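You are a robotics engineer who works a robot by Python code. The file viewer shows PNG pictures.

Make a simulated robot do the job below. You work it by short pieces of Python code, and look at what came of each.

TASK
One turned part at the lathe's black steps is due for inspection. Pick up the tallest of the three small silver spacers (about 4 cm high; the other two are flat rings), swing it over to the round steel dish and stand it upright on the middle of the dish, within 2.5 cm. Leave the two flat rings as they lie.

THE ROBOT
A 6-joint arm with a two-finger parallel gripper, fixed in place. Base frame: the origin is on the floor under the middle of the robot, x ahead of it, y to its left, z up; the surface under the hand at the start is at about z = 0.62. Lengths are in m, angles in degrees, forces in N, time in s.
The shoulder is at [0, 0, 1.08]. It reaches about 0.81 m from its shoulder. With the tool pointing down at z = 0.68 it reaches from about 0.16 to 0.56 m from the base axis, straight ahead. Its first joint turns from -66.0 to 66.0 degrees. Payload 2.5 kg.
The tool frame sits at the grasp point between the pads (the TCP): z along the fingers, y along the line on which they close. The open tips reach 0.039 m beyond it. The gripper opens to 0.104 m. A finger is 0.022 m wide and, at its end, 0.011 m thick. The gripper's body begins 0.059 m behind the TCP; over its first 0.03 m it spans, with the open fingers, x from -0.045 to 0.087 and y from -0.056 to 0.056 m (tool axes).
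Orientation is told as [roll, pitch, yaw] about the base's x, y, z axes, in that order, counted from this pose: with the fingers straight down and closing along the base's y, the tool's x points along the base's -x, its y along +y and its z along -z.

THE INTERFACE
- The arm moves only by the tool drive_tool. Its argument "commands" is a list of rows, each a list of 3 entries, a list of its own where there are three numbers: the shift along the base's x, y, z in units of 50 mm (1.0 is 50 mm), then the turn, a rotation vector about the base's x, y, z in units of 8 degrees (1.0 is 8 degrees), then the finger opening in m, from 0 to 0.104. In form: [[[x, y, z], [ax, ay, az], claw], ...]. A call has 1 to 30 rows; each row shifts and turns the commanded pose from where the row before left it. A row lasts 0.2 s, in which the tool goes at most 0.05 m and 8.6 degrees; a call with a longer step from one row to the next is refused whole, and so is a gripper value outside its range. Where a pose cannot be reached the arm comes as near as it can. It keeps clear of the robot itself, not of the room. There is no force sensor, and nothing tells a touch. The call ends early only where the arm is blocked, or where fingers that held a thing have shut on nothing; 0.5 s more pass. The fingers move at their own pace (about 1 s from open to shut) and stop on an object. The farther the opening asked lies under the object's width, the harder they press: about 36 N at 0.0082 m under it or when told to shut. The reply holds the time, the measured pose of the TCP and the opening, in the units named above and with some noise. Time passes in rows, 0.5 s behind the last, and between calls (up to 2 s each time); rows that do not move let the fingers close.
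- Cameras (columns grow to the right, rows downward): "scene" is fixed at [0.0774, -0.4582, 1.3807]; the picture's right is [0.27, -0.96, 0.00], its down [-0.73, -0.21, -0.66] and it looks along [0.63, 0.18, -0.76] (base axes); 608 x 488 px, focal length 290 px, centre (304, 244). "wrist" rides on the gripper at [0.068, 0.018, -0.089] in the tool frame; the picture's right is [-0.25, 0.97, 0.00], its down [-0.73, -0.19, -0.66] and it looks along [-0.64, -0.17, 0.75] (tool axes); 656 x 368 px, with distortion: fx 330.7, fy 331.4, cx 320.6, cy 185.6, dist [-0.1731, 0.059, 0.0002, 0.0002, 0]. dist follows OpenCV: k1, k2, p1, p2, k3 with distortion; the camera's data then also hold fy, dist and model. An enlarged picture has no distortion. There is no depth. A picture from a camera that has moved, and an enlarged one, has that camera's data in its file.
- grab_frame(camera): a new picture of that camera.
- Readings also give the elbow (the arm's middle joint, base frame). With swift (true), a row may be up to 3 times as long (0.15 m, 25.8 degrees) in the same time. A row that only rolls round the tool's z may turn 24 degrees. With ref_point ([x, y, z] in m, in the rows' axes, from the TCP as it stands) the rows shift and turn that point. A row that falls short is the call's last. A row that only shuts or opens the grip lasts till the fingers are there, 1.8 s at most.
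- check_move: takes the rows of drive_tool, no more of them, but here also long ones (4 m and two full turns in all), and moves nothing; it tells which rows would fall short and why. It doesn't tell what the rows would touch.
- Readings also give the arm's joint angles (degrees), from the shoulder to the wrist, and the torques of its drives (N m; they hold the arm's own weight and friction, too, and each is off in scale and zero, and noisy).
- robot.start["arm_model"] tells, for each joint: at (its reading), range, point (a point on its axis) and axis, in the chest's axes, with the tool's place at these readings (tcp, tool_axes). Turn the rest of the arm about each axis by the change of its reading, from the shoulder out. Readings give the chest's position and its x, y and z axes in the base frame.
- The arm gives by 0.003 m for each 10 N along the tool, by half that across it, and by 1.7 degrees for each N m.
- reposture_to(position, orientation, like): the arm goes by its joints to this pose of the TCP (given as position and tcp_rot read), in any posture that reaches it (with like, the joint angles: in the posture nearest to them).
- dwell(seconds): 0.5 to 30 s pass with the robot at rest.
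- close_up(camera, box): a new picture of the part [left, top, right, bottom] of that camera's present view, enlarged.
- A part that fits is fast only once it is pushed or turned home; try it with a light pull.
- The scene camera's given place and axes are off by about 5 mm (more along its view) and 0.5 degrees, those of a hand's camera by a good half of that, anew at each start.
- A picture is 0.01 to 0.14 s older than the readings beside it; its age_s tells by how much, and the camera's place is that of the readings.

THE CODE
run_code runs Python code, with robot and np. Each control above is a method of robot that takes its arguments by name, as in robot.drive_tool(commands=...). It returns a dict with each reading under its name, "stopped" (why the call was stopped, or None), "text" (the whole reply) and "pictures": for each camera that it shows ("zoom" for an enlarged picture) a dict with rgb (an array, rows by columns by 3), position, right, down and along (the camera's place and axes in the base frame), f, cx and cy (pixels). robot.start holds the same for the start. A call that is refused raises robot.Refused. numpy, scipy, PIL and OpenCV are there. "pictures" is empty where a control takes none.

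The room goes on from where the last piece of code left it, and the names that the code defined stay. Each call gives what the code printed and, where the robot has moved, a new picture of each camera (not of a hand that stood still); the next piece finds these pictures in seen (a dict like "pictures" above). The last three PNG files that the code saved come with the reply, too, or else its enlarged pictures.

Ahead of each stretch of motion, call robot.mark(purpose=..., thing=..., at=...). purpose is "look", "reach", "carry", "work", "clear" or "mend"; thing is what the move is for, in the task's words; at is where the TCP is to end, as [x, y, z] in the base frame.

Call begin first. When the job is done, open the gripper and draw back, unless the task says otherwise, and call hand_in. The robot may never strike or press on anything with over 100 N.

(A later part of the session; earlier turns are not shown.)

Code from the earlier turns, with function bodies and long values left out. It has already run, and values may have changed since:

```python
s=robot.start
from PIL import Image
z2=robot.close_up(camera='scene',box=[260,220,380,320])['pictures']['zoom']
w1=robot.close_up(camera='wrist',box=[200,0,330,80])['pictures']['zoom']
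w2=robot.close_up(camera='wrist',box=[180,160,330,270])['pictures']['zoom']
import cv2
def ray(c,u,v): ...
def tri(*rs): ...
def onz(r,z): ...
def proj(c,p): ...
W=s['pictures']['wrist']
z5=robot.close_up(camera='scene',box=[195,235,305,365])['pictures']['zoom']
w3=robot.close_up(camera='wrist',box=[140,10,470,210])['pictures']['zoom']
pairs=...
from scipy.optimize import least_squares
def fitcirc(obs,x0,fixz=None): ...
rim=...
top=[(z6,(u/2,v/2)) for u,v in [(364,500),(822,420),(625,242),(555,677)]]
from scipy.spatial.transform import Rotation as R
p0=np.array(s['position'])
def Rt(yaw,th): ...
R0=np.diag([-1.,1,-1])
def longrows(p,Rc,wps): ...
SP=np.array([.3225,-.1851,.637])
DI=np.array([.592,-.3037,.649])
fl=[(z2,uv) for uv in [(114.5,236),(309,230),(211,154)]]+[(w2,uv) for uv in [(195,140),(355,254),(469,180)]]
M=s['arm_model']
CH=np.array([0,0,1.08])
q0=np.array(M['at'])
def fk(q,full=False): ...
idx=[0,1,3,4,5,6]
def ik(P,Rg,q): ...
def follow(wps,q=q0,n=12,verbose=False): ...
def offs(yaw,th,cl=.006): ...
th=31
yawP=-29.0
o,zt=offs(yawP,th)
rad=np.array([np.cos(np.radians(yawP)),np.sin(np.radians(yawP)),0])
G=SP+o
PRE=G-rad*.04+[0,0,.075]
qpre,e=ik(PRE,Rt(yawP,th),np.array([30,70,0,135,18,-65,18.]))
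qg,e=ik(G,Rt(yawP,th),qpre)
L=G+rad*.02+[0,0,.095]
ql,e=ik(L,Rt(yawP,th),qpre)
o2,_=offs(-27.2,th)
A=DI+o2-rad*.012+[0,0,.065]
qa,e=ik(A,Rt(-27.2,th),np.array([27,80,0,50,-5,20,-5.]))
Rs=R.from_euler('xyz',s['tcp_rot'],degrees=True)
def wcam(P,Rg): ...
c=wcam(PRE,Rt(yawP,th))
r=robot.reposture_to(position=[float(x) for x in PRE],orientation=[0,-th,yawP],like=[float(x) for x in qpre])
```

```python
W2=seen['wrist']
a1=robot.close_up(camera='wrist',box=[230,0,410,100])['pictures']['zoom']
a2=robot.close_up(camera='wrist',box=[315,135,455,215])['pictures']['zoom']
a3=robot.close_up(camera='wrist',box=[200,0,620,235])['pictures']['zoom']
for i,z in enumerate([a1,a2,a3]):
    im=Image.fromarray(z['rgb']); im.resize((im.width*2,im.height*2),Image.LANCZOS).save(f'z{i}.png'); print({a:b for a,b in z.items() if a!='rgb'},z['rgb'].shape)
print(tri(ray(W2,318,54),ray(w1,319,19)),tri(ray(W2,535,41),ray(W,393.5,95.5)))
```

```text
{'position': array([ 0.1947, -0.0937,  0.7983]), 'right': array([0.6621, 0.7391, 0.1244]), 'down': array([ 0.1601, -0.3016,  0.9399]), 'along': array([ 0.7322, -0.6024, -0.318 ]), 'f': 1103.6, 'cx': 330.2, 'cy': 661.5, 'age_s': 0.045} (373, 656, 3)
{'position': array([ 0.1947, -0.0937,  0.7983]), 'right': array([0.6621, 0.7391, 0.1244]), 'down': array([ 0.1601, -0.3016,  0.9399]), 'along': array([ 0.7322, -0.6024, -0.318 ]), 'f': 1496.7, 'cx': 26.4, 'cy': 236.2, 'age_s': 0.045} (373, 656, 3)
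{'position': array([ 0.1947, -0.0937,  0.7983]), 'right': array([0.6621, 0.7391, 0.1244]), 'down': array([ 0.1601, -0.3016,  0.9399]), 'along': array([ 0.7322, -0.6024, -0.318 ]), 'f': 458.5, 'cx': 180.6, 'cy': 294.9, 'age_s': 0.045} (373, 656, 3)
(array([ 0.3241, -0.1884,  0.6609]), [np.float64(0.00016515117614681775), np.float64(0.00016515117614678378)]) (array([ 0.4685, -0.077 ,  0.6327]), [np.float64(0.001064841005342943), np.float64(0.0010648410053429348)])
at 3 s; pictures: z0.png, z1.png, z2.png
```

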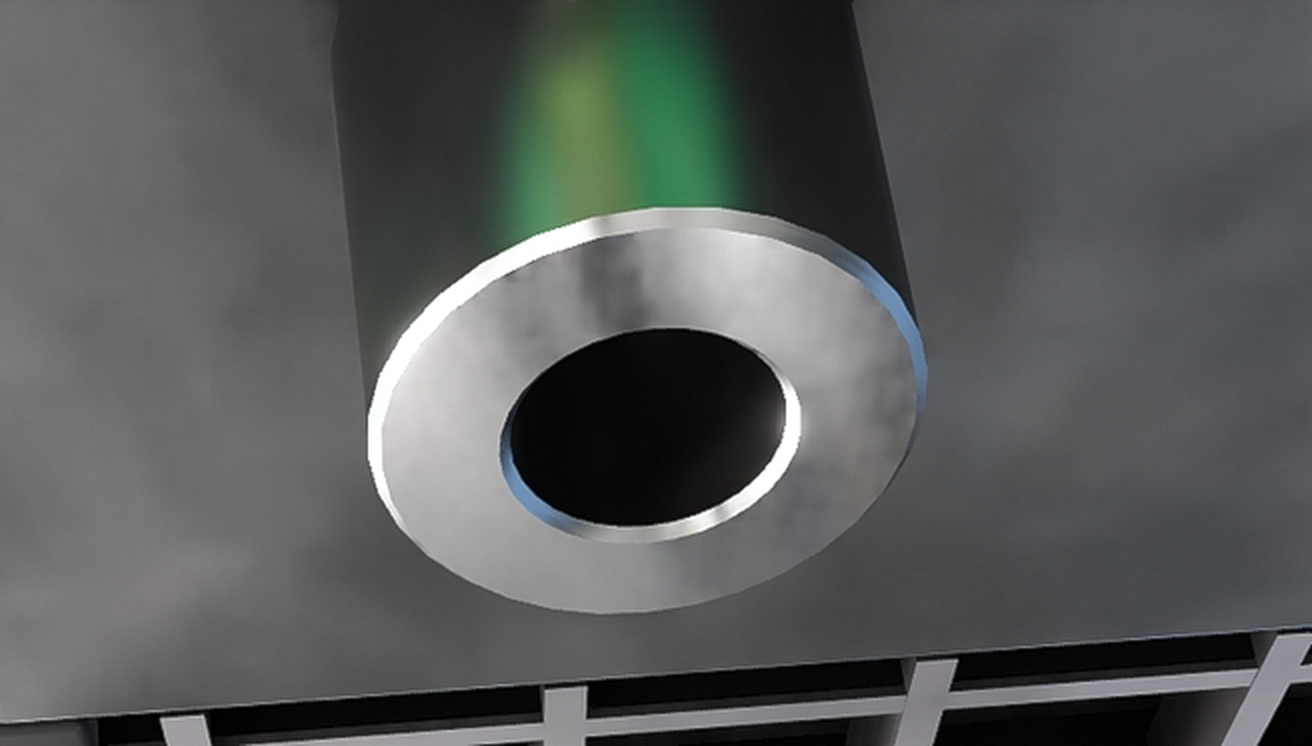

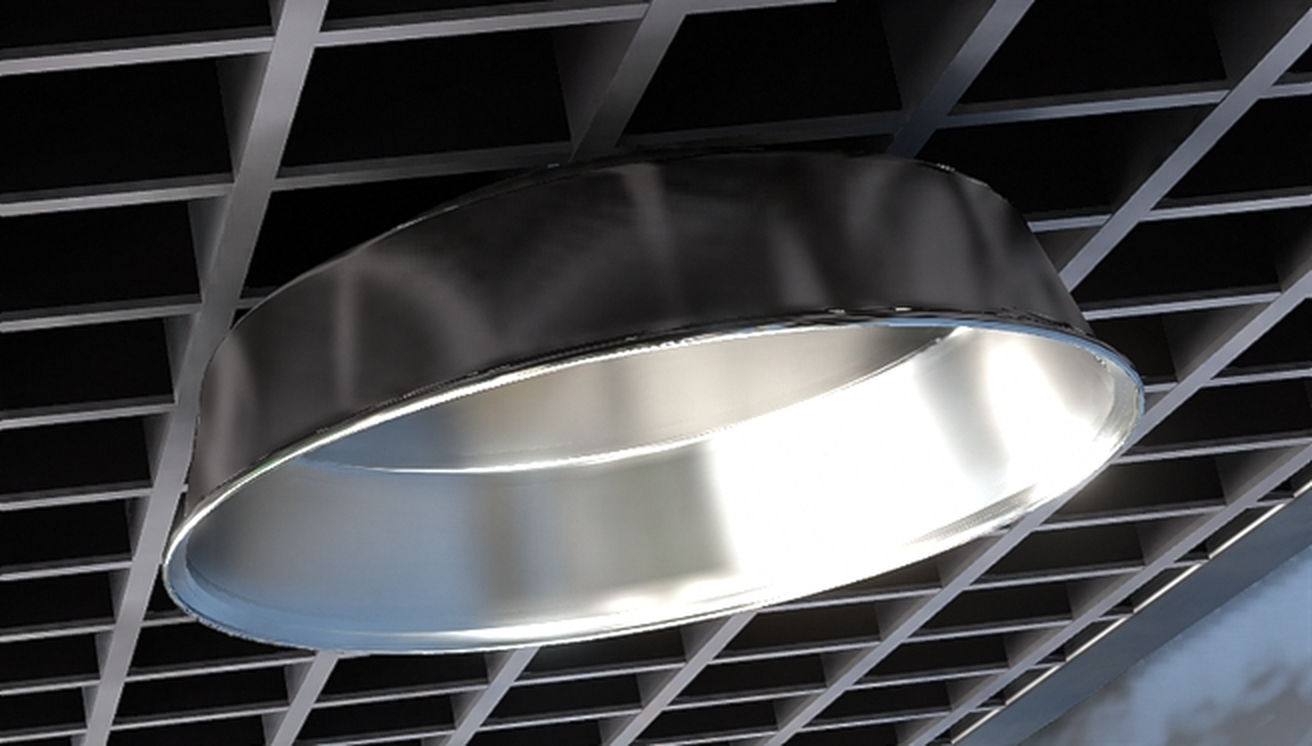

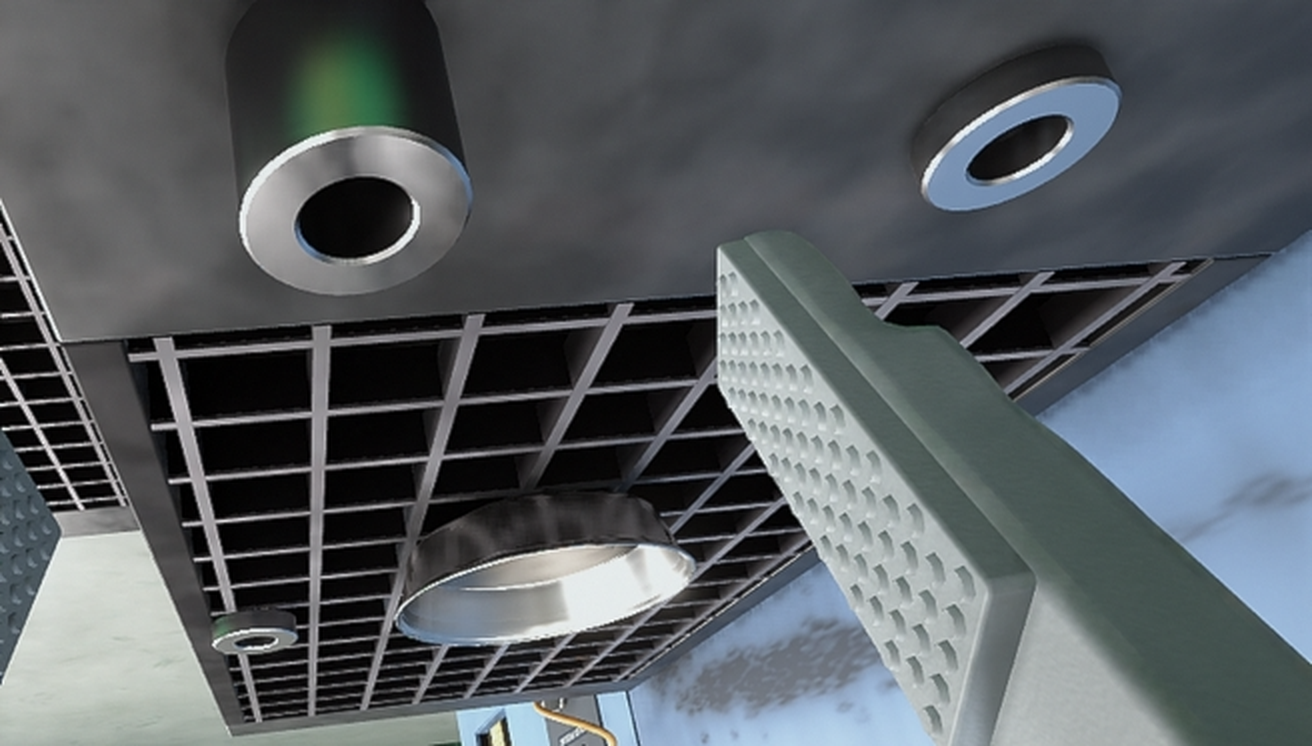

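```python
h=lambda uv:(uv[0]/2,uv[1]/2)
third=[(167,355),(321,344),(470,332),(616,320),None,(895,299),(1029,287),(1158,277),(62,342),(1276,252),(319,413),(450,401),(580,390)]
plane=[[(z5,h(a)),(w3,h(b))]+([(a3,h(c))] if c else []) for (a,b),c in zip(pairs,third)]
for ob in plane:
    if len(ob)==3: print(tri(ray(ob[1][0],*ob[1][1]),ray(ob[2][0],*ob[2][1])))
def adj(c,x):
    sc=abs(c['position'][2]-1.3807)<1e-3; d=x[:6] if sc else x[6:12]
    B=np.array([c['right'],c['down'],c['along']]).T; c=dict(c)
    c['position']=c['position']+B@d[:3]; B=B@R.from_rotvec(d[3:]).as_matrix()
    c['right'],c['down'],c['along']=B.T; return c
circs={'top':top+[(a1,h(uv)) for uv in [(368,440),(928,380),(685,207),(615,614)]]+[(w1,(335,142))],
 'rim':rim+[(a2,h(uv)) for uv in [(163,570),(1145,400),(400,656),(640,336),(800,603),(880,308)]],
 'floor':fl+[(a2,h(uv)) for uv in [(480,472),(700,437),(900,368)]]}
x0=np.r_[np.zeros(12),.62,[.324,-.188,.66,.024],[.6,-.31,.66,.075],[.6,-.31,.635,.064],np.ravel([onz(ray(ob[1][0],*ob[1][1]),.62)[:2] for ob in plane])]
def res(x):
    e=list(x[:3]/[.005,.005,.01])+list(x[3:6]/.009)+list(x[6:9]/.003)+list(x[9:12]/.005)
    for i,ob in enumerate(plane):
        P=np.r_[x[25+2*i:27+2*i],x[12]]
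        for c,uv in ob: e+=list((proj(adj(c,x),P)-uv)/c['f']/.002)
    for j,k in enumerate(circs):
        y=x[13+4*j:17+4*j]
        for c,uv in circs[k]: e.append((np.linalg.norm(onz(ray(adj(c,x),*uv),y[2])[:2]-y[:2])-y[3])/.001)
    for c,uv in [(z2,(211.5,232)),(w2,(333,162))]: e+=list((proj(adj(c,x),x[21:24])-uv)/c['f']/.002)
    return np.array(e)
fit=least_squares(res,x0);X=fit.x
print(X[:6],X[6:12],'\nplane',X[12],'\n',X[13:25].reshape(3,4),np.sqrt(np.mean(fit.fun**2)))
print(np.sqrt(np.diag(np.linalg.inv(fit.jac.T@fit.jac)))[12:25])
```

```text
(array([ 0.362 , -0.3002,  0.6208]), [np.float64(0.00029788906502801885), np.float64(0.000297889065027982)])
(array([ 0.3986, -0.2642,  0.6208]), [np.float64(0.0004558977565385038), np.float64(0.00045589775653860225)])
(array([ 0.4354, -0.2282,  0.6201]), [np.float64(0.0005414373409659846), np.float64(0.0005414373409659675)])
(array([ 0.4724, -0.192 ,  0.6194]), [np.float64(0.00021423305230937572), np.float64(0.00021423305230935366)])
(array([ 0.5456, -0.1189,  0.6195]), [np.float64(4.139545492811496e-06), np.float64(4.139545492854809e-06)])
(array([ 0.5838, -0.0821,  0.6181]), [np.float64(0.0003062036843317305), np.float64(0.00030620368433171256)])
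(array([ 0.6202, -0.0458,  0.6181]), [np.float64(0.0005413743471206697), np.float64(0.0005413743471206781)])
(array([ 0.3325, -0.3147,  0.6202]), [np.float64(0.0005951814091932834), np.float64(0.0005951814091932817)])
(array([ 0.6359, -0.0123,  0.6196]), [np.float64(3.2004789447208065e-05), np.float64(3.200478944722124e-05)])
(array([ 0.4314, -0.2972,  0.6203]), [np.float64(0.00043152322067390966), np.float64(0.00043152322067388895)])
(array([ 0.4666, -0.2601,  0.6205]), [np.float64(0.0005033130376994564), np.float64(0.0005033130376995107)])
(array([ 0.5023, -0.2232,  0.621 ]), [np.float64(7.587631952040916e-05), np.float64(7.58763195204614e-05)])
[ 0.0058 -0.0005 -0.0079 -0.0055  0.0017  0.0076] [ 0.0022  0.0027  0.0036  0.0143 -0.004   0.0024] 
plane 0.6216434556599248 
 [[ 0.3231 -0.1857  0.6658  0.0241]
 [ 0.5996 -0.3085  0.6624  0.0756]
 [ 0.6002 -0.3083  0.6323  0.0642]] 0.6507197459904476
[0.002  0.001  0.0025 0.0021 0.0004 0.0014 0.0031 0.0021 0.0005 0.0015
 0.0031 0.0021 0.0005]
at 3 s; pictures: none, as the robot has not moved
```

```python
SP=np.array([.3235,-.1868,.621]); DI=np.array([.601,-.309,.6317])
G=SP+o
def ease(n): 
    t=np.linspace(0,1,n+1); return t*t*(3-2*t)
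def rows_path(pts,gs):
    return [[[float(v) for v in (b-a)/.05],[0,0,0],float(g)] for a,b,g in zip(pts[:-1],pts[1:],gs)]
cur=(np.array(r['position'])+PRE)/2
pts=[cur+(G-cur)*k for k in ease(7)]
rows=rows_path(pts,np.linspace(.099,.070,7))+[[[0,0,0],[0,0,0],.070],[[0,0,0],[0,0,0],.034]]
print(robot.check_move(commands=rows)['text'])
robot.mark(purpose='reach',thing='tallest silver spacer',at=[float(x) for x in G])
r=robot.drive_tool(commands=rows);print(G,r['text'])
```

```text
every row is in reach
[ 0.3131 -0.1811  0.6661] t: 5.4
position: [0.3139, -0.1813, 0.6664]
tcp_rot: [-0.1, -30.9, -29.2]
gripper_width: 0.0344
joint angles: [30.5, 80.8, 0.0, 121.0, 15.8, -61.6, 16.0]
joint torques: [0.06, -9.17, -0.39, 0.63, 0.07, -0.55, 0.02]
elbow: [0.284, -0.1665, 1.1068]
joints allow a turn about the tool's z of: [150.0, -180.0]
chest position: [-0.0004, 0.0009, 1.0803]
chest axes: [[1.0, 0.0, 0.0], [0.0, 1.0, 0.0], [0.0, 0.0, 1.0]]
at 5 s; pictures: scene, wrist
```

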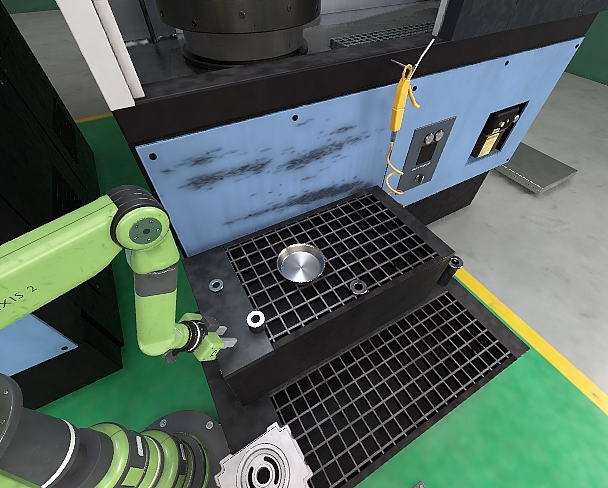

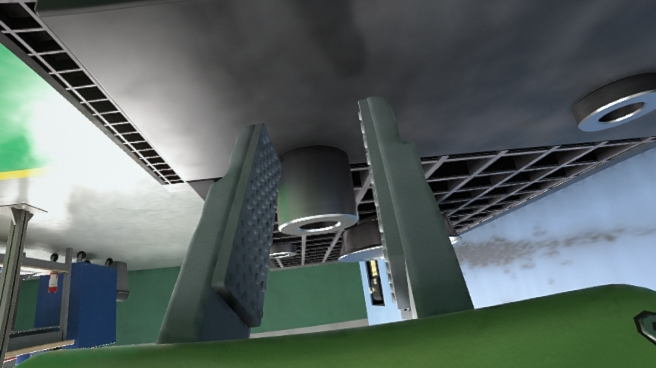

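```python
W3=seen['wrist'];r3=r
b1=robot.close_up(camera='scene',box=[190,295,290,375])['pictures']['zoom']
b2=robot.close_up(camera='wrist',box=[150,80,510,340])['pictures']['zoom']
b3=robot.close_up(camera='wrist',box=[240,135,400,245])['pictures']['zoom']
Pn=np.array(r['position']);Rn=R.from_euler('xyz',r['tcp_rot'],degrees=True).as_matrix()@R0
def draw(z,name,extra=[],Pn=None,Rn=None,w=None,X_=None):
    im=cv2.resize(z['rgb'],None,fx=2,fy=2,interpolation=cv2.INTER_CUBIC).copy();c=adj(z,X if X_ is None else X_)
    if Pn is not None:
      for sy in(-1,1):
        q=[proj(c,Pn+Rn@np.array([x,sy*w/2,zz]))*2 for x,zz in[(-.011,0),(-.011,.039),(.011,.039),(.011,0)]]
        cv2.polylines(im,[np.int32(q)],True,(255,0,0),1)
    for cc,rr in extra:
        q=[proj(c,np.array(cc)+rr*np.array([np.cos(a),np.sin(a),0]))*2 for a in np.linspace(0,2*np.pi,60)]
        cv2.polylines(im,[np.int32(q)],True,(255,255,0),1)
    Image.fromarray(im).save(name)
for i,z in enumerate([b1,b2]): draw(z,f'z{i}.png',[(SP,.024),(SP+[0,0,.042],.024)],Pn,Rn,.0344)
draw(b3,'z2.png')
```

```text
at 5 s; pictures: z0.png, z1.png, z2.png
```

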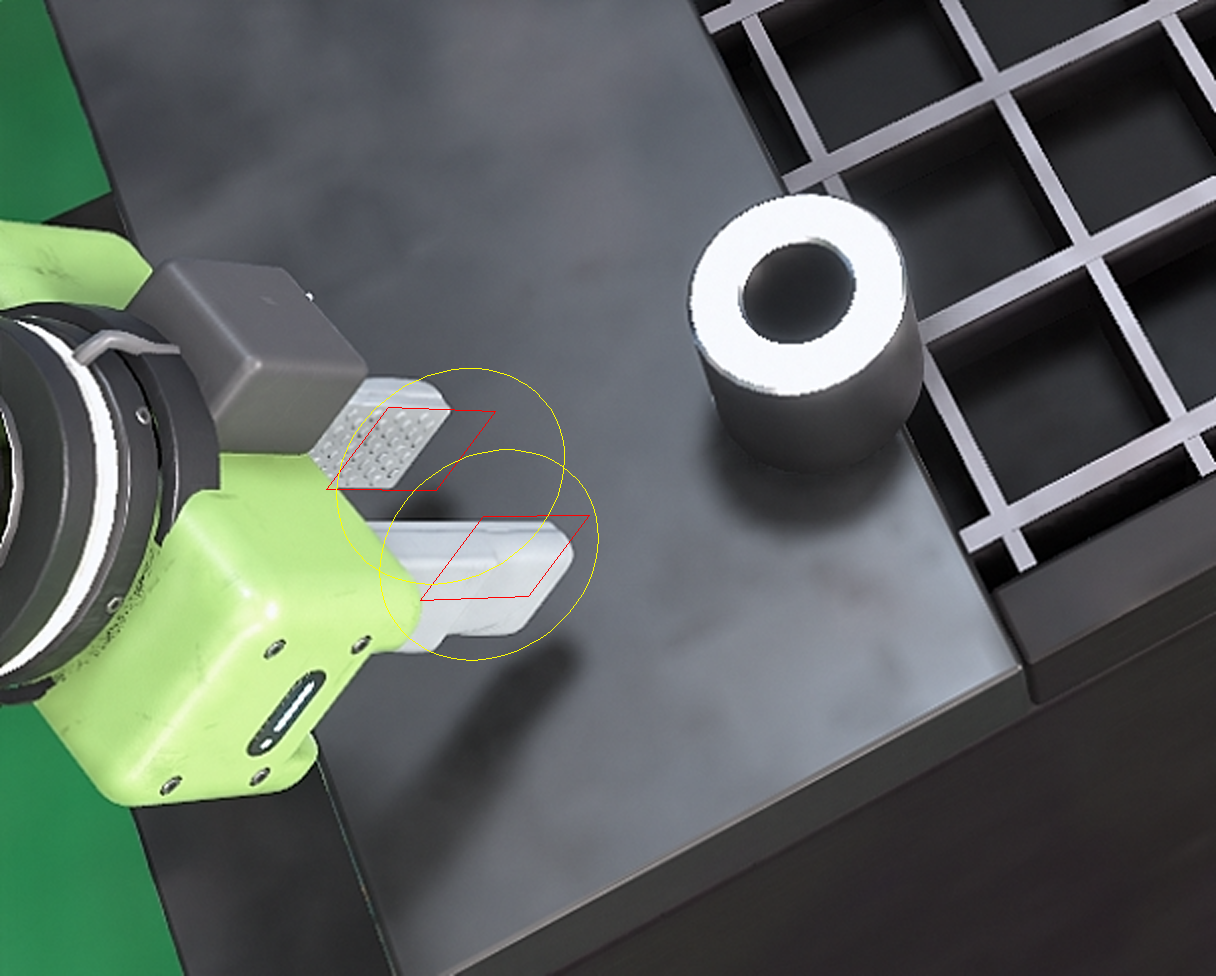

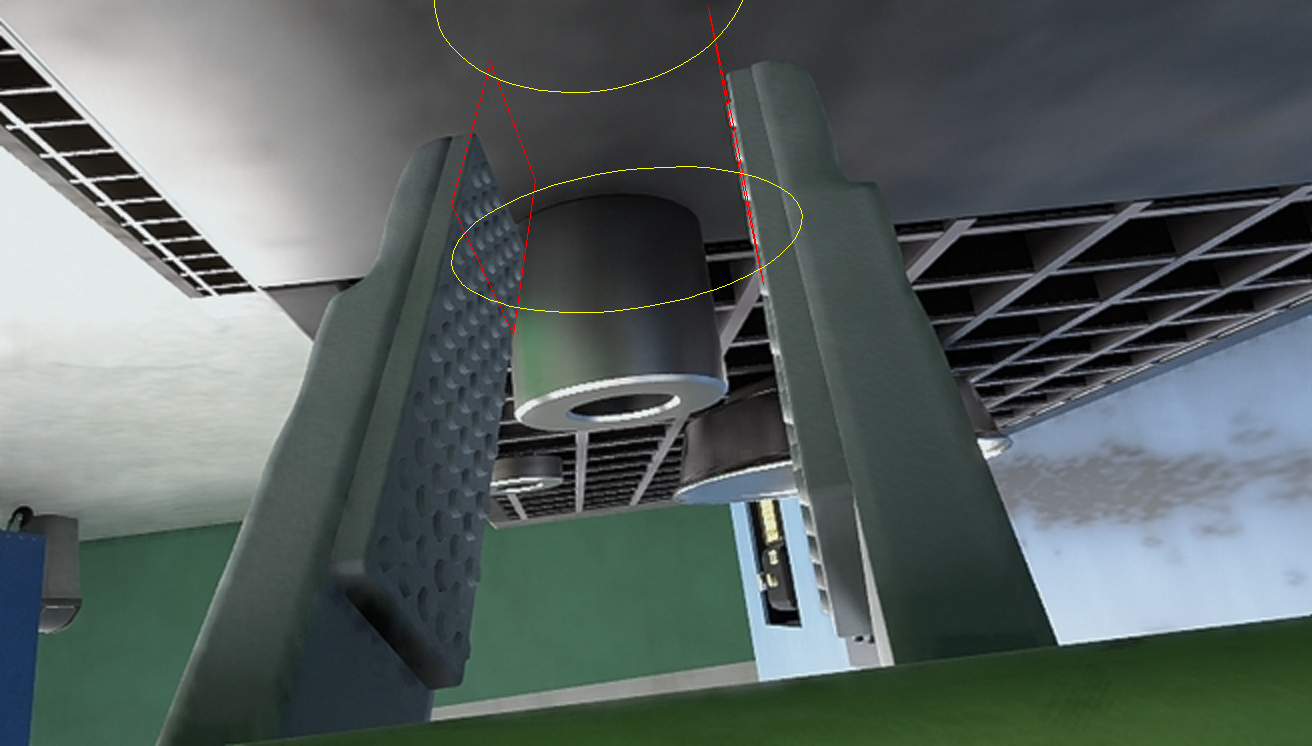

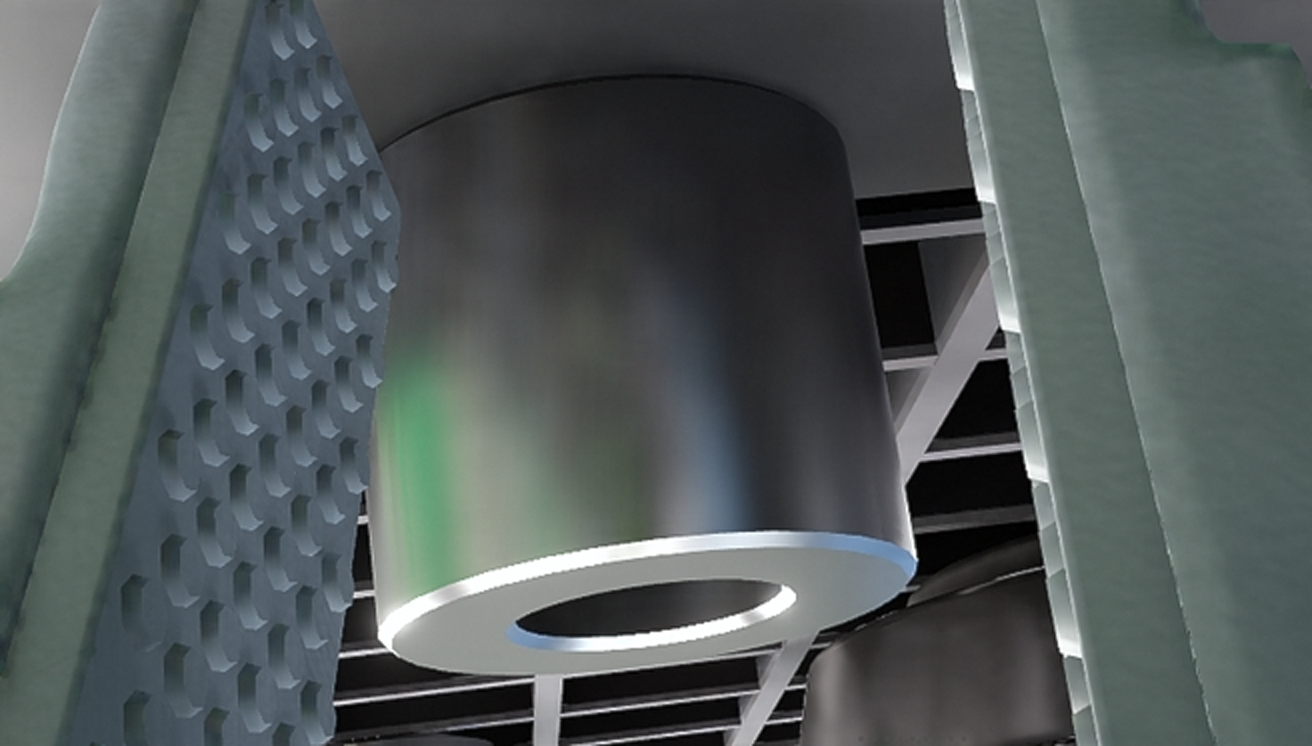

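```python
def toolray(c,uv,shift,Xa):
    c=adj(c,Xa) ; o_,d=ray(c,*h(uv))
    return o_,d
def tool_of(c):
    # tool pose from the camera's nominal pose
    Bw=np.array([W['right'],W['down'],W['along']]).T; Bc=np.array([c['right'],c['down'],c['along']]).T
    D=Bc@Bw.T; return c['position']-D@(W['position']-p0), D@Rs.as_matrix()@R0
def tr(c,uv,y,Xa):
    P,Rm=tool_of(c);o_,d=ray(adj(c,Xa),*h(uv));return Rm.T@(o_-P)-[0,y,0],Rm.T@d
for Xa in (np.zeros(12),X):
    print('L +x',tri(tr(w3,(269,453),-.052,Xa),tr(b2,(473,133),-.0172,Xa)))
    print('L -x',tri(tr(w3,(350,582),-.052,Xa),tr(b3,(400,208),-.0172,Xa)))
    print('R +x',tri(tr(w3,(1157,237),.052,Xa),tr(b2,(727,73),.0172,Xa)))
    for c,uv,y in [(w3,(269,453),-.052),(w3,(350,582),-.052),(w3,(1157,237),.052),(w3,(1157,405),.052),(b2,(473,133),-.0172),(b2,(365,575),-.0172),(b2,(468,660),-.0172)]:
        o_,d=tr(c,uv,y,Xa);print('   ',o_-d*o_[1]/d[1])
    for uv in [(451,411),(395,487)]:
        o_,d=ray(adj(b1,Xa),*h(uv));o_=Rn.T@(o_-Pn)-[0,.0172,0];d=Rn.T@d;print('  scene',o_-d*o_[1]/d[1])
    obs=[(adj(b1,Xa),h(uv)) for uv in [(688,305),(910,280),(806,193),(780,396)]]+[(adj(b3,Xa),h(uv)) for uv in [(377,636),(918,562),(520,676),(780,531)]]
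    print('spacer',fitcirc(obs,[.38,-.23,.66,.024]))
```

```text
L +x (array([ 0.0051, -0.0078,  0.04  ]), [np.float64(0.0031668060524792092), np.float64(0.0031668072203646204)])
L -x (array([-0.0151, -0.005 ,  0.0349]), [np.float64(0.0040201550835988606), np.float64(0.004020092833122318)])
R +x (array([0.0112, 0.0004, 0.0273]), [np.float64(0.00282163990614546), np.float64(0.0028215702848200562)])
    [0.0136 0.     0.0289]
    [-0.0072  0.      0.0298]
    [0.0139 0.     0.0283]
    [-0.0066  0.      0.0287]
    [0.0144 0.     0.0148]
    [ 0.0133  0.     -0.0522]
    [-0.0078  0.     -0.0489]
  scene [-0.0162  0.      0.012 ]
  scene [0.0042 0.     0.0127]
spacer (array([ 0.3825, -0.2405,  0.6671,  0.0249]), np.float64(0.003224626164572919))
L +x (array([ 0.0026, -0.0067,  0.0418]), [np.float64(0.003250688711380368), np.float64(0.0032506775726676785)])
L -x (array([-0.0177, -0.004 ,  0.0369]), [np.float64(0.004101637919223443), np.float64(0.004101564916730336)])
R +x (array([0.008 , 0.0014, 0.0291]), [np.float64(0.0027361560123152122), np.float64(0.002736093587342726)])
    [0.0101 0.     0.0325]
    [-0.011  -0.      0.0336]
    [0.0123 0.     0.0262]
    [-0.0078  0.      0.0272]
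    [0.0099 0.     0.0195]
    [ 0.0079  0.     -0.0495]
    [-0.0134  0.     -0.046 ]
  scene [-0.0107  0.      0.0227]
  scene [0.0101 0.     0.0231]
spacer (array([ 0.3819, -0.2431,  0.6657,  0.0243]), np.float64(0.0013814795141852063))
at 5 s; pictures: none, as the robot has not moved
```

```python
for i,ob in enumerate(plane):
    print(i,proj(adj(b2,X),np.r_[X[25+2*i:27+2*i],X[12]])*2)
n0=len(X)
newtop=[(b1,h(uv)) for uv in [(688,305),(910,280),(806,193),(780,396)]]+[(b3,h(uv)) for uv in [(377,636),(918,562),(520,676),(780,531)]]
def edge_err(c,uv,y):
    a=np.linspace(0,2*np.pi,721);P=y[:3]+y[3]*np.c_[np.cos(a),np.sin(a),0*a]
    q=P-c['position'];u=np.c_[q@c['right'],q@c['down']]/(q@c['along'])[:,None]
    t=(np.array(uv)-[c['cx'],c['cy']])/c['f'];i=np.argmin(np.linalg.norm(u[:-1]-t,axis=1));d=u[i+1]-u[i];d/=np.linalg.norm(d)
    v=t-u[i];return d[0]*v[1]-d[1]*v[0]
def res2(x):
    e=list(res(x[:n0]))
    for c,uv in newtop: e.append(edge_err(adj(c,x),uv,x[n0:n0+4])/(.001 if c is b1 else .004))
    e+=list((proj(adj(b2,x),np.r_[x[41:43],x[12]])-h((260,288)))/b2['f']/.002)
    zt_=x[n0+4]
    for c,uv,xx,yy in [(b1,(451,411),-.0105,.0172),(b1,(395,487),.0105,.0172),(b2,(473,133),.0105,-.0172),(b3,(400,208),-.0105,-.0172),(b2,(727,73),.0105,.0172)]:
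        P,Rm=(Pn,Rn) if c is b1 else tool_of(c)
        e+=list((proj(adj(c,x),P+Rm@np.array([xx,yy,zt_]))-h(uv))/c['f']/(.0015 if c is b1 else .006))
    return np.array(e)
fit=least_squares(res2,np.r_[X,.382,-.243,.665,.024,.022]);X2=fit.x
print(X2[:6],X2[6:12],'\nplane',X2[12],'\n',X2[13:25].reshape(3,4),X2[n0:],np.sqrt(np.mean(fit.fun**2)))
print('base z',[(z,round(edge_err(adj(b3,X2),h((640,73)),np.r_[X2[n0:n0+2],z,X2[n0+3]]),4)) for z in (.618,.62,.622,.624,.626)])
for c,uv,y in [(w3,(269,453),-.052),(w3,(350,582),-.052),(w3,(1157,237),.052),(w3,(1157,405),.052),(a3,(988,578),.052),(b2,(365,575),-.0172)]:
    o_,d=tr(c,uv,y,X2);print('   ',o_-d*o_[1]/d[1])
```

```text
0 [390.5108 284.1259]
1 [583.7552 265.0942]
2 [768.6347 246.4986]
3 [946.6339 228.5014]
4 [1118.732   210.8016]
5 [1282.282   194.7477]
6 [1441.4407  178.3826]
7 [1592.9391  163.0386]
8 [254.8292 281.1225]
9 [1740.9359  134.4748]
10 [582.2719 319.6466]
11 [738.8915 302.1209]
12 [891.8623 285.2188]
[ 0.0043  0.0006 -0.0043 -0.006   0.0016  0.0092] [ 0.0009  0.0012  0.0047  0.0138 -0.0009  0.0058] 
plane 0.6217344627401159 
 [[ 0.3225 -0.1851  0.6656  0.0239]
 [ 0.5976 -0.3072  0.6622  0.0752]
 [ 0.5982 -0.3069  0.6323  0.0638]] [ 0.3812 -0.2422  0.6644  0.0241  0.0212] 0.687572310199653
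base z [(0.618, np.float64(-0.0292)), (0.62, np.float64(-0.0198)), (0.622, np.float64(-0.0103)), (0.624, np.float64(-0.0007)), (0.626, np.float64(0.009))]
    [0.0112 0.     0.0334]
    [-0.0097  0.      0.0344]
    [0.0117 0.     0.0303]
    [-0.0088  0.      0.0313]
    [ 0.0111  0.     -0.0358]
    [ 0.0102  0.     -0.0487]
at 5 s; pictures: none, as the robot has not moved
```

```python
yaw2=-32.5; rad2=np.array([np.cos(np.radians(yaw2)),np.sin(np.radians(yaw2)),0])
SP2=np.array([.3815,-.2425,.622]); G2=SP2-rad2*.005+[0,0,.039]
cur=G.copy()
def bez(P,t):
    P=[np.array(p,float) for p in P]
    while len(P)>1: P=[a+(b-a)*t for a,b in zip(P[:-1],P[1:])]
    return P[0]
ks=ease(9); pts=[bez([cur,G2-rad2*.06+[0,0,.004],G2],k) for k in ks]
rows=rows_path(pts,[.076]*9)
for rw,dk in zip(rows,np.diff(ks)): rw[1]=[0,0,float((yaw2-yawP)*dk/8)]
print(robot.check_move(commands=rows)['text'])
robot.mark(purpose='mend',thing='tallest silver spacer',at=[float(x) for x in G2])
r=robot.drive_tool(commands=rows);print(G2,r['text'])
c1=robot.close_up(camera='scene',box=[210,285,300,357])['pictures']['zoom']
c2=robot.close_up(camera='wrist',box=[130,40,530,300])['pictures']['zoom']
for i,z in enumerate([c1,c2]): draw(z,f'z{i}.png',[(SP2,.024),(SP2+[0,0,.0425],.024)],X_=X2)
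```

```text
every row is in reach
[ 0.3773 -0.2398  0.661 ] t: 7.6
position: [0.3758, -0.2402, 0.6606]
tcp_rot: [0.0, -30.8, -32.3]
gripper_width: 0.0765
joint angles: [32.6, 79.8, 0.0, 103.7, 10.0, -39.9, 10.3]
joint torques: [-0.25, -10.15, -0.52, -0.79, 0.15, -0.52, 0.0]
elbow: [0.279, -0.1788, 1.1122]
joints allow a turn about the tool's z of: [160.0, -180.0]
chest position: [-0.0004, 0.0009, 1.0803]
chest axes: [[1.0, 0.0, 0.0], [0.0, 1.0, 0.0], [0.0, 0.0, 1.0]]
at 8 s; pictures: scene, wrist, z0.png, z1.png
```

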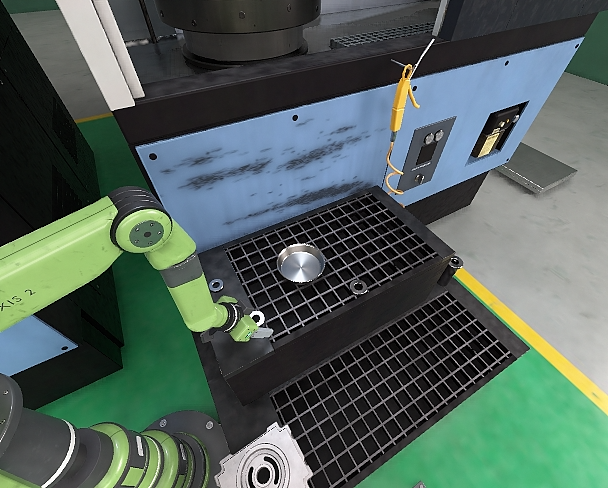

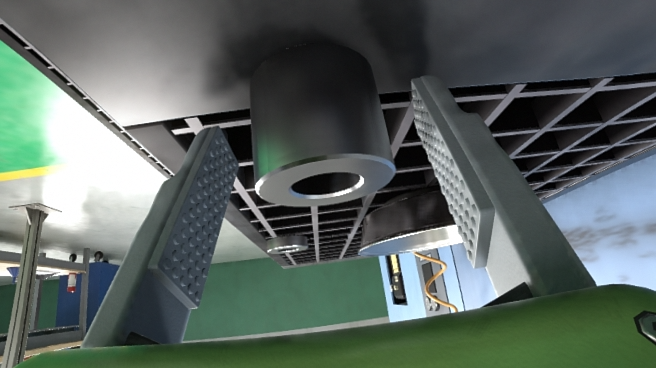

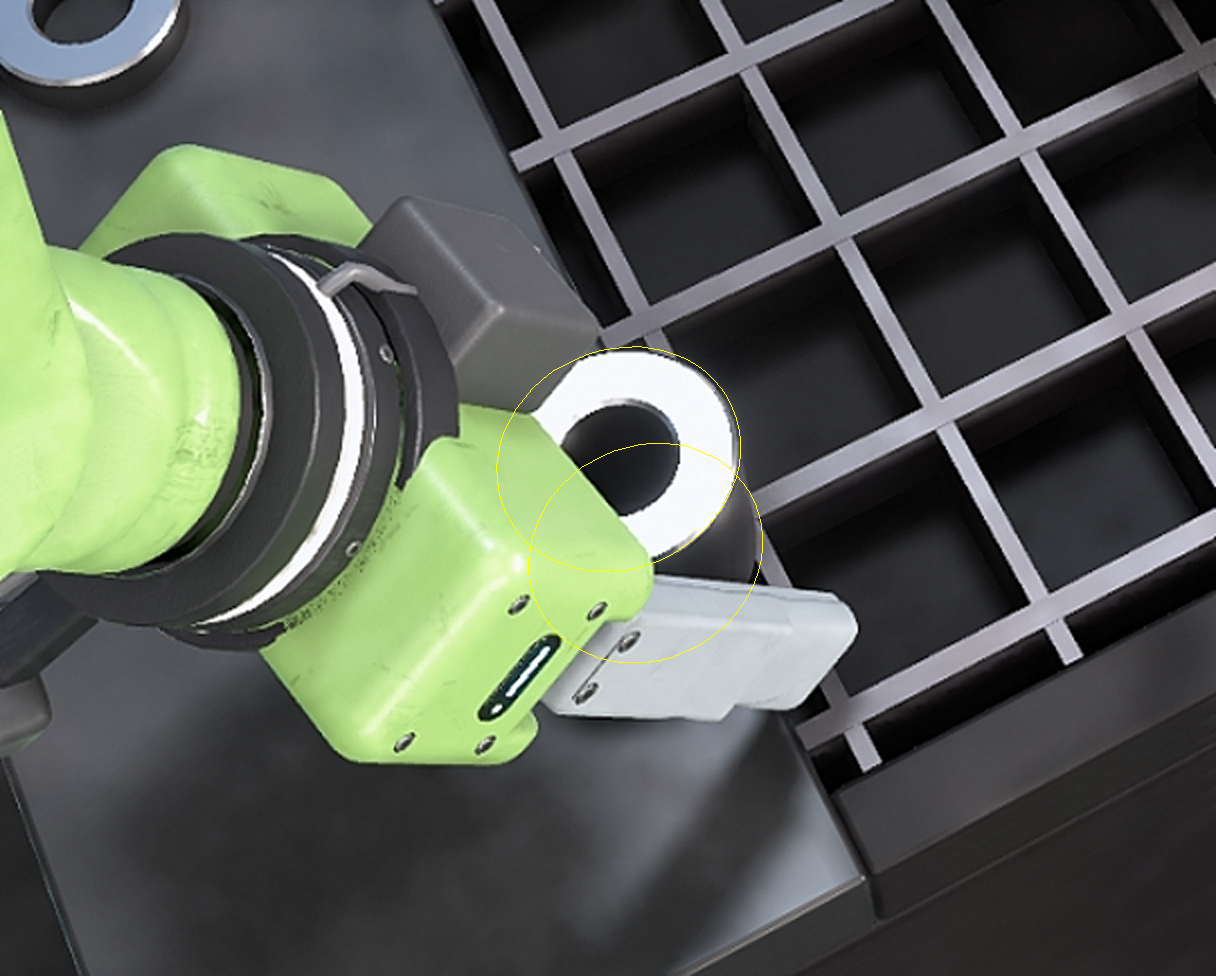

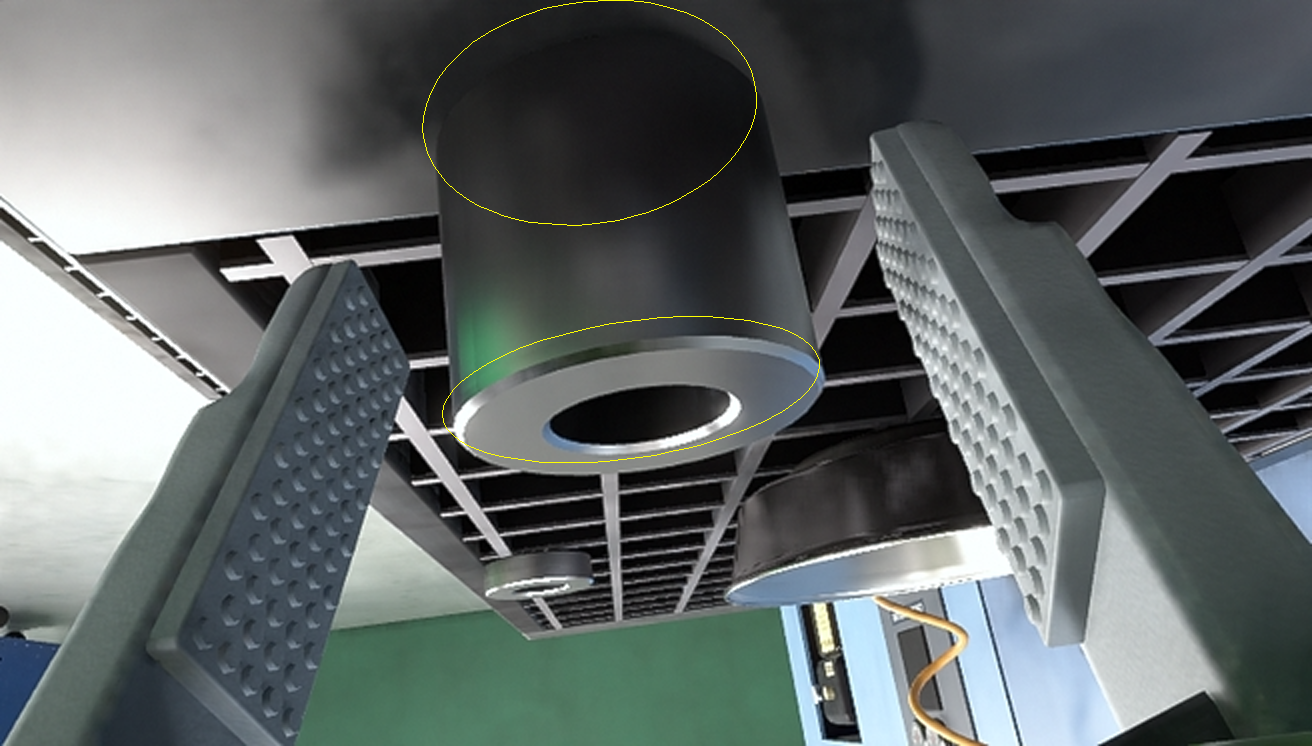

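```python
obs=[h(uv) for uv in [(453,425),(825,378),(700,336),(590,474)]]
cc=adj(c2,X2)
f=least_squares(lambda y:[edge_err(cc,uv,np.r_[y,.0241]) for uv in obs],SP2+[0,0,.0425]);print(f.x,f.fun)
P,Rm=tool_of(c2);d=f.x-P;print('radial',d@rad2,'lateral',d@Rm[:,1],'z',d[2],P)
for xx in(-.0105,.0105):
    q=Rm@np.array([xx,0,.0235]);print('pad corner',q@rad2,q[2])
```

```text
[ 0.3837 -0.2435  0.6658] [ 0.0001  0.0001 -0.0002 -0.0003]
radial 0.005250103155651332 lateral 0.0016808777260874784 z 0.004272080208516993 [ 0.3783 -0.2421  0.6615]
pad corner 0.021113123802622813 -0.01472331872564181
pad corner 0.003116926287321956 -0.02554858978793278
at 8 s; pictures: none, as the robot has not moved
```

```python
robot.mark(purpose='mend',thing='tallest silver spacer',at=[float(x) for x in G2])
r=robot.drive_tool(commands=[[[0,0,0],[0,0,0],.036]]);print(r['text'])
rg=r
c3=robot.close_up(camera='wrist',box=[130,10,530,270])['pictures']['zoom']
draw(c3,'z0.png',X_=X2)
```

```text
t: 8.6
position: [0.3758, -0.24, 0.6605]
tcp_rot: [0.1, -31.0, -32.4]
gripper_width: 0.0461
joint angles: [32.7, 79.9, 0.0, 103.7, 9.9, -40.1, 10.5]
joint torques: [0.28, -10.52, -0.52, -0.81, 0.1, -0.61, -0.01]
elbow: [0.279, -0.1788, 1.1122]
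joints allow a turn about the tool's z of: [160.0, -180.0]
chest position: [-0.0004, 0.0009, 1.0803]
chest axes: [[1.0, 0.0, 0.0], [0.0, 1.0, 0.0], [0.0, 0.0, 1.0]]
at 9 s; pictures: scene, wrist, z0.png
```

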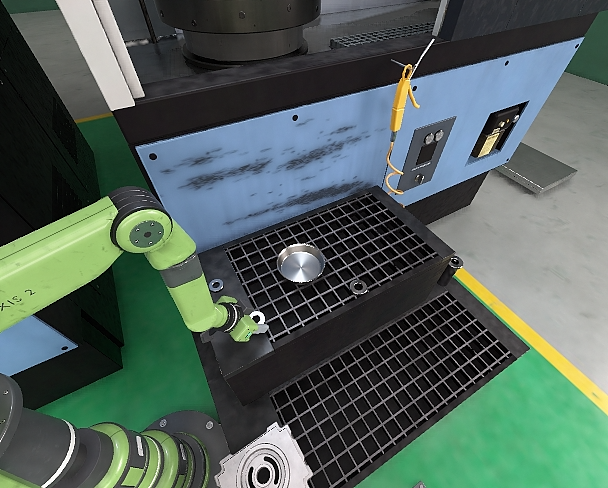

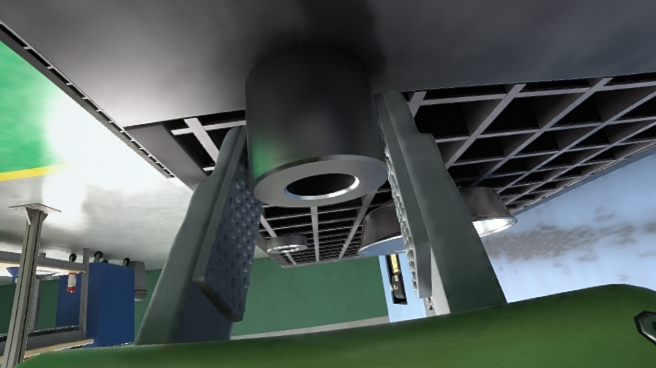

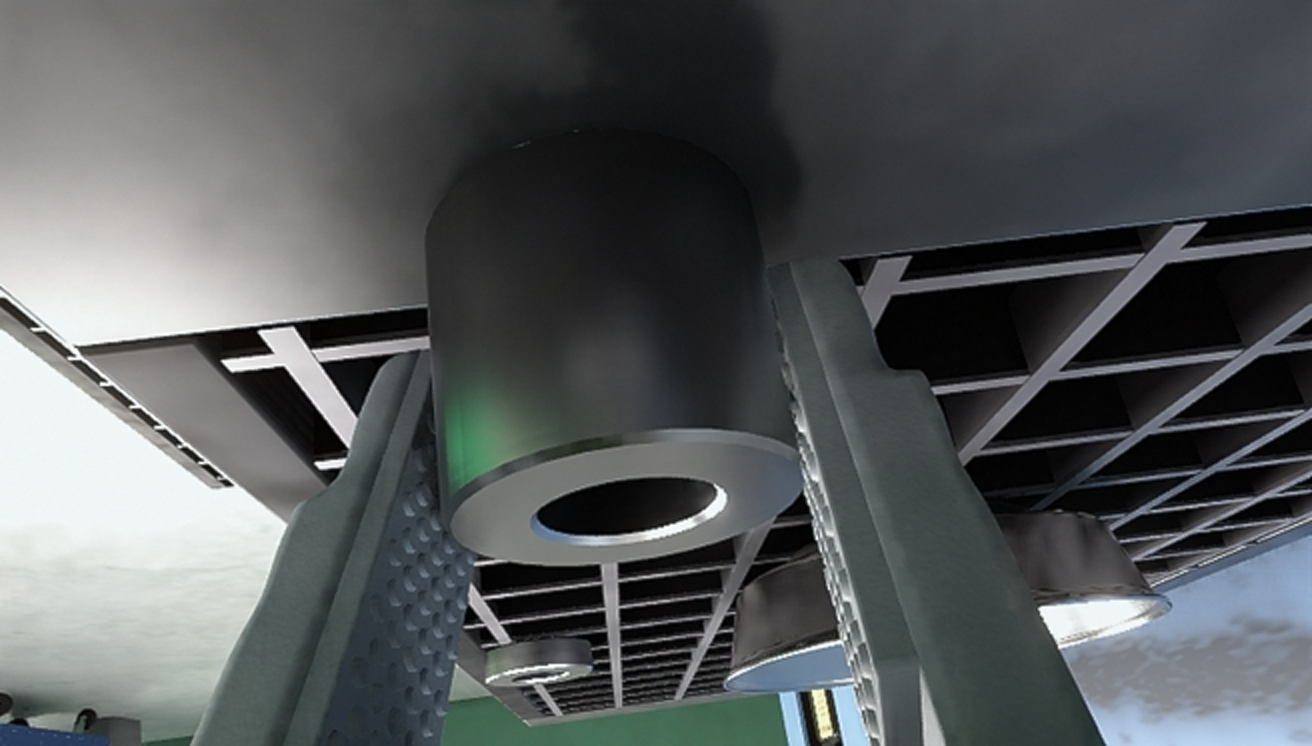

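```python
yawD=-27.2; radD=np.array([np.cos(np.radians(yawD)),np.sin(np.radians(yawD)),0])
DI=np.array([.599,-.3075,.6326]); PL=DI-radD*.006; PL[2]=G2[2]+.0106
L=G2+rad2*.025+[0,0,.085]; A=PL-radD*.004+[0,0,.055]
ql,e=ik(L,Rt(yaw2,th),np.array([32.7,79.9,0,103.7,9.9,-40.1,10.5]));print(L,ql,e)
qa,e=ik(A,Rt(yawD,th),np.array([27,80,0,50,-5,20,-5.]));print(A,qa,e)
print(PL,ik(PL,Rt(yawD,th),qa),ik(PL-[0,0,.006],Rt(yawD,th),qa))
for k in np.linspace(0,1,9):
    p,rr=fk(ql+(qa-ql)*k);print(p,rr.as_euler('xyz',degrees=True).round(1),'dist',np.linalg.norm(p[:2]-PL[:2]).round(3),'over rim',(p[2]-.039-.663).round(3))
ks=ease(6);rows=rows_path([bez([G2,G2+[0,0,.06],L],k) for k in ks],[.036]*6)
print(robot.check_move(commands=rows)['text'])
```

```text
[ 0.3984 -0.2532  0.746 ] [ 32.421   65.6759   0.     108.9185   7.644  -29.64     7.4882] 1.2344711156075938e-09
[ 0.5901 -0.3029  0.7266] [27.1628 89.3884  0.     40.1584 -5.7556 22.5033 -5.6032] 1.9885926239027185e-09
[ 0.5937 -0.3048  0.6716] (array([ 27.1631, 107.655 ,   0.    ,  10.5301,  -9.1006,  35.3406,
        -9.0024]), np.float64(0.007882971983059206)) (array([ 27.1631, 108.2592,   0.    ,  10.53  ,  -8.8223,  34.2986,
        -8.722 ]), np.float64(0.014823600692716599))
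[ 0.3984 -0.2532  0.746 ] [  0.  -31.  -32.5] dist 0.202 over rim 0.044
[ 0.4278 -0.2651  0.7362] [  0.1 -31.  -31.9] dist 0.17 over rim 0.034
[ 0.4562 -0.2754  0.7287] [  0.1 -31.  -31.3] dist 0.141 over rim 0.027
[ 0.4833 -0.2842  0.7233] [  0.1 -31.  -30.6] dist 0.112 over rim 0.021
[ 0.5087 -0.2913  0.7201] [  0.1 -31.  -29.9] dist 0.086 over rim 0.018
[ 0.5324 -0.2968  0.7189] [  0.  -31.  -29.2] dist 0.062 over rim 0.017
[ 0.5539 -0.3005  0.7197] [  0.  -31.  -28.5] dist 0.04 over rim 0.018
[ 0.5732 -0.3026  0.7223] [ -0.  -31.  -27.8] dist 0.021 over rim 0.02
[ 0.5901 -0.3029  0.7266] [  0.  -31.  -27.2] dist 0.004 over rim 0.025
every row is in reach
at 9 s; pictures: scene, wrist
```

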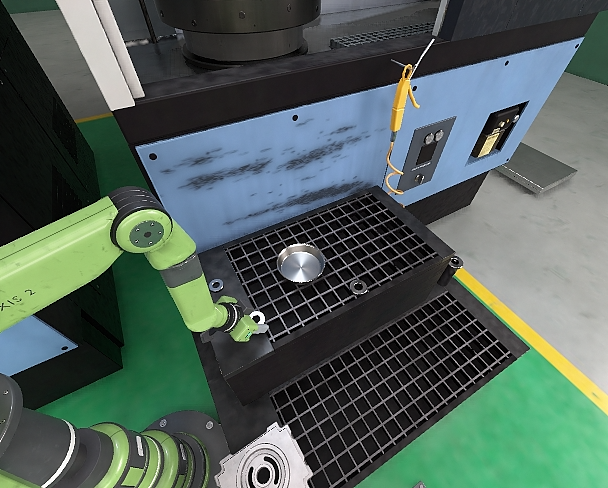

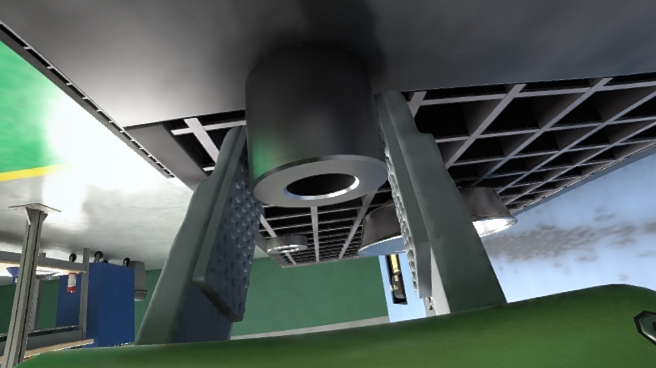

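```python
thD=32.5
PL=DI-radD*.013; PL[2]=G2[2]+.0106
L=G2+rad2*.03+[0,0,.10]; A=PL-radD*.002+[0,0,.065]
ql,e=ik(L,Rt(yaw2,th),ql);qa,e=ik(A,Rt(yawD,thD),qa);print(ql,qa,ik(PL,Rt(yawD,thD),qa))
print('min over rim',min(fk(ql+(qa-ql)*k)[0][2] for k in np.linspace(0,1,21))-.039-.663)
rows=rows_path([bez([G2,G2+[0,0,.07],L],k) for k in ease(6)],[.036]*6)
ck=robot.check_move(commands=rows)['text'];print(ck);assert 'every row' in ck
robot.mark(purpose='carry',thing='tallest silver spacer',at=[float(x) for x in PL])
r=robot.drive_tool(commands=rows);print(r['text'])
```

```text
[ 32.4221  63.297    0.     109.1641   7.0014 -27.1567   6.8282] [27.1621 85.6206  0.     47.7269 -4.2162 16.3593 -4.001 ] (array([ 27.1623, 100.3398,   0.    ,  28.0872,  -5.6465,  22.062 ,
        -5.4854]), np.float64(6.202618418882366e-09))
min over rim 0.03195329632113064
every row is in reach
t: 10.2
position: [0.4026, -0.2565, 0.76]
tcp_rot: [0.0, -30.7, -32.4]
gripper_width: 0.0461
joint angles: [32.5, 63.4, 0.0, 108.9, 6.5, -26.6, 6.8]
joint torques: [0.29, -12.91, -0.51, -2.32, 0.04, -1.06, 0.03]
elbow: [0.2578, -0.1643, 1.2029]
joints allow a turn about the tool's z of: [160.0, -180.0]
chest position: [-0.0004, 0.0009, 1.0803]
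chest axes: [[1.0, 0.0, 0.0], [0.0, 1.0, 0.0], [0.0, 0.0, 1.0]]
at 10 s; pictures: scene, wrist
```

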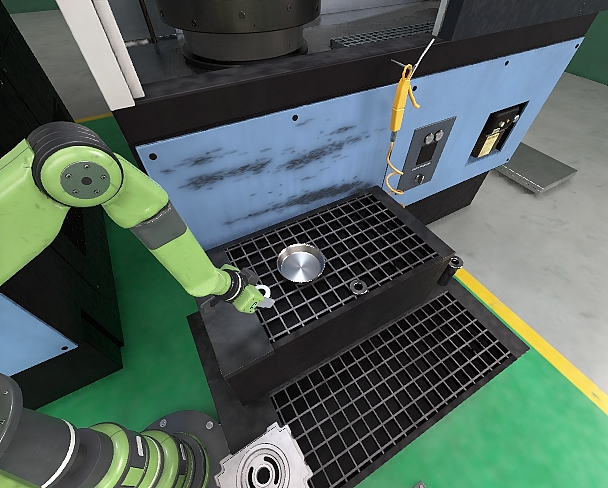

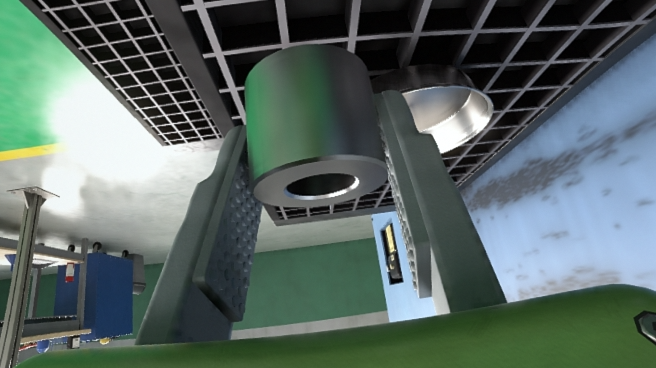

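```python
robot.mark(purpose='carry',thing='tallest silver spacer',at=[float(x) for x in PL])
r=robot.reposture_to(position=[float(x) for x in A],orientation=[0,-thD,yawD],like=[float(x) for x in qa]);print(A,r['text'])
d1=robot.close_up(camera='wrist',box=[60,0,620,300])['pictures']['zoom']
d2=robot.close_up(camera='scene',box=[245,215,345,295])['pictures']['zoom']
for i,z in enumerate([d1,d2]): draw(z,f'z{i}.png',[(DI,.0638),(DI+[0,0,.03],.0752),(DI,.002)],X_=X2)
for dz in (0,.003,.006): print(dz,robot.check_move(commands=rows_path([A,PL-[0,0,dz]],[.036]))['text'])
```

```text
[ 0.5857 -0.3006  0.7366] t: 12.5
position: [0.5862, -0.3005, 0.7363]
tcp_rot: [-0.1, -32.4, -27.1]
gripper_width: 0.0461
joint angles: [27.2, 85.5, 0.0, 47.9, -3.7, 16.4, -4.6]
joint torques: [-0.36, -16.49, -0.29, -5.76, 0.04, -1.01, 0.05]
elbow: [0.2955, -0.1498, 1.0753]
chest position: [-0.0003, 0.0009, 1.0803]
chest axes: [[1.0, 0.0, -0.0001], [0.0, 1.0, 0.0], [0.0001, 0.0, 1.0]]
0 every row is in reach
0.003 every row is in reach
0.006 every row is in reach
at 12 s; pictures: scene, wrist, z0.png, z1.png
```

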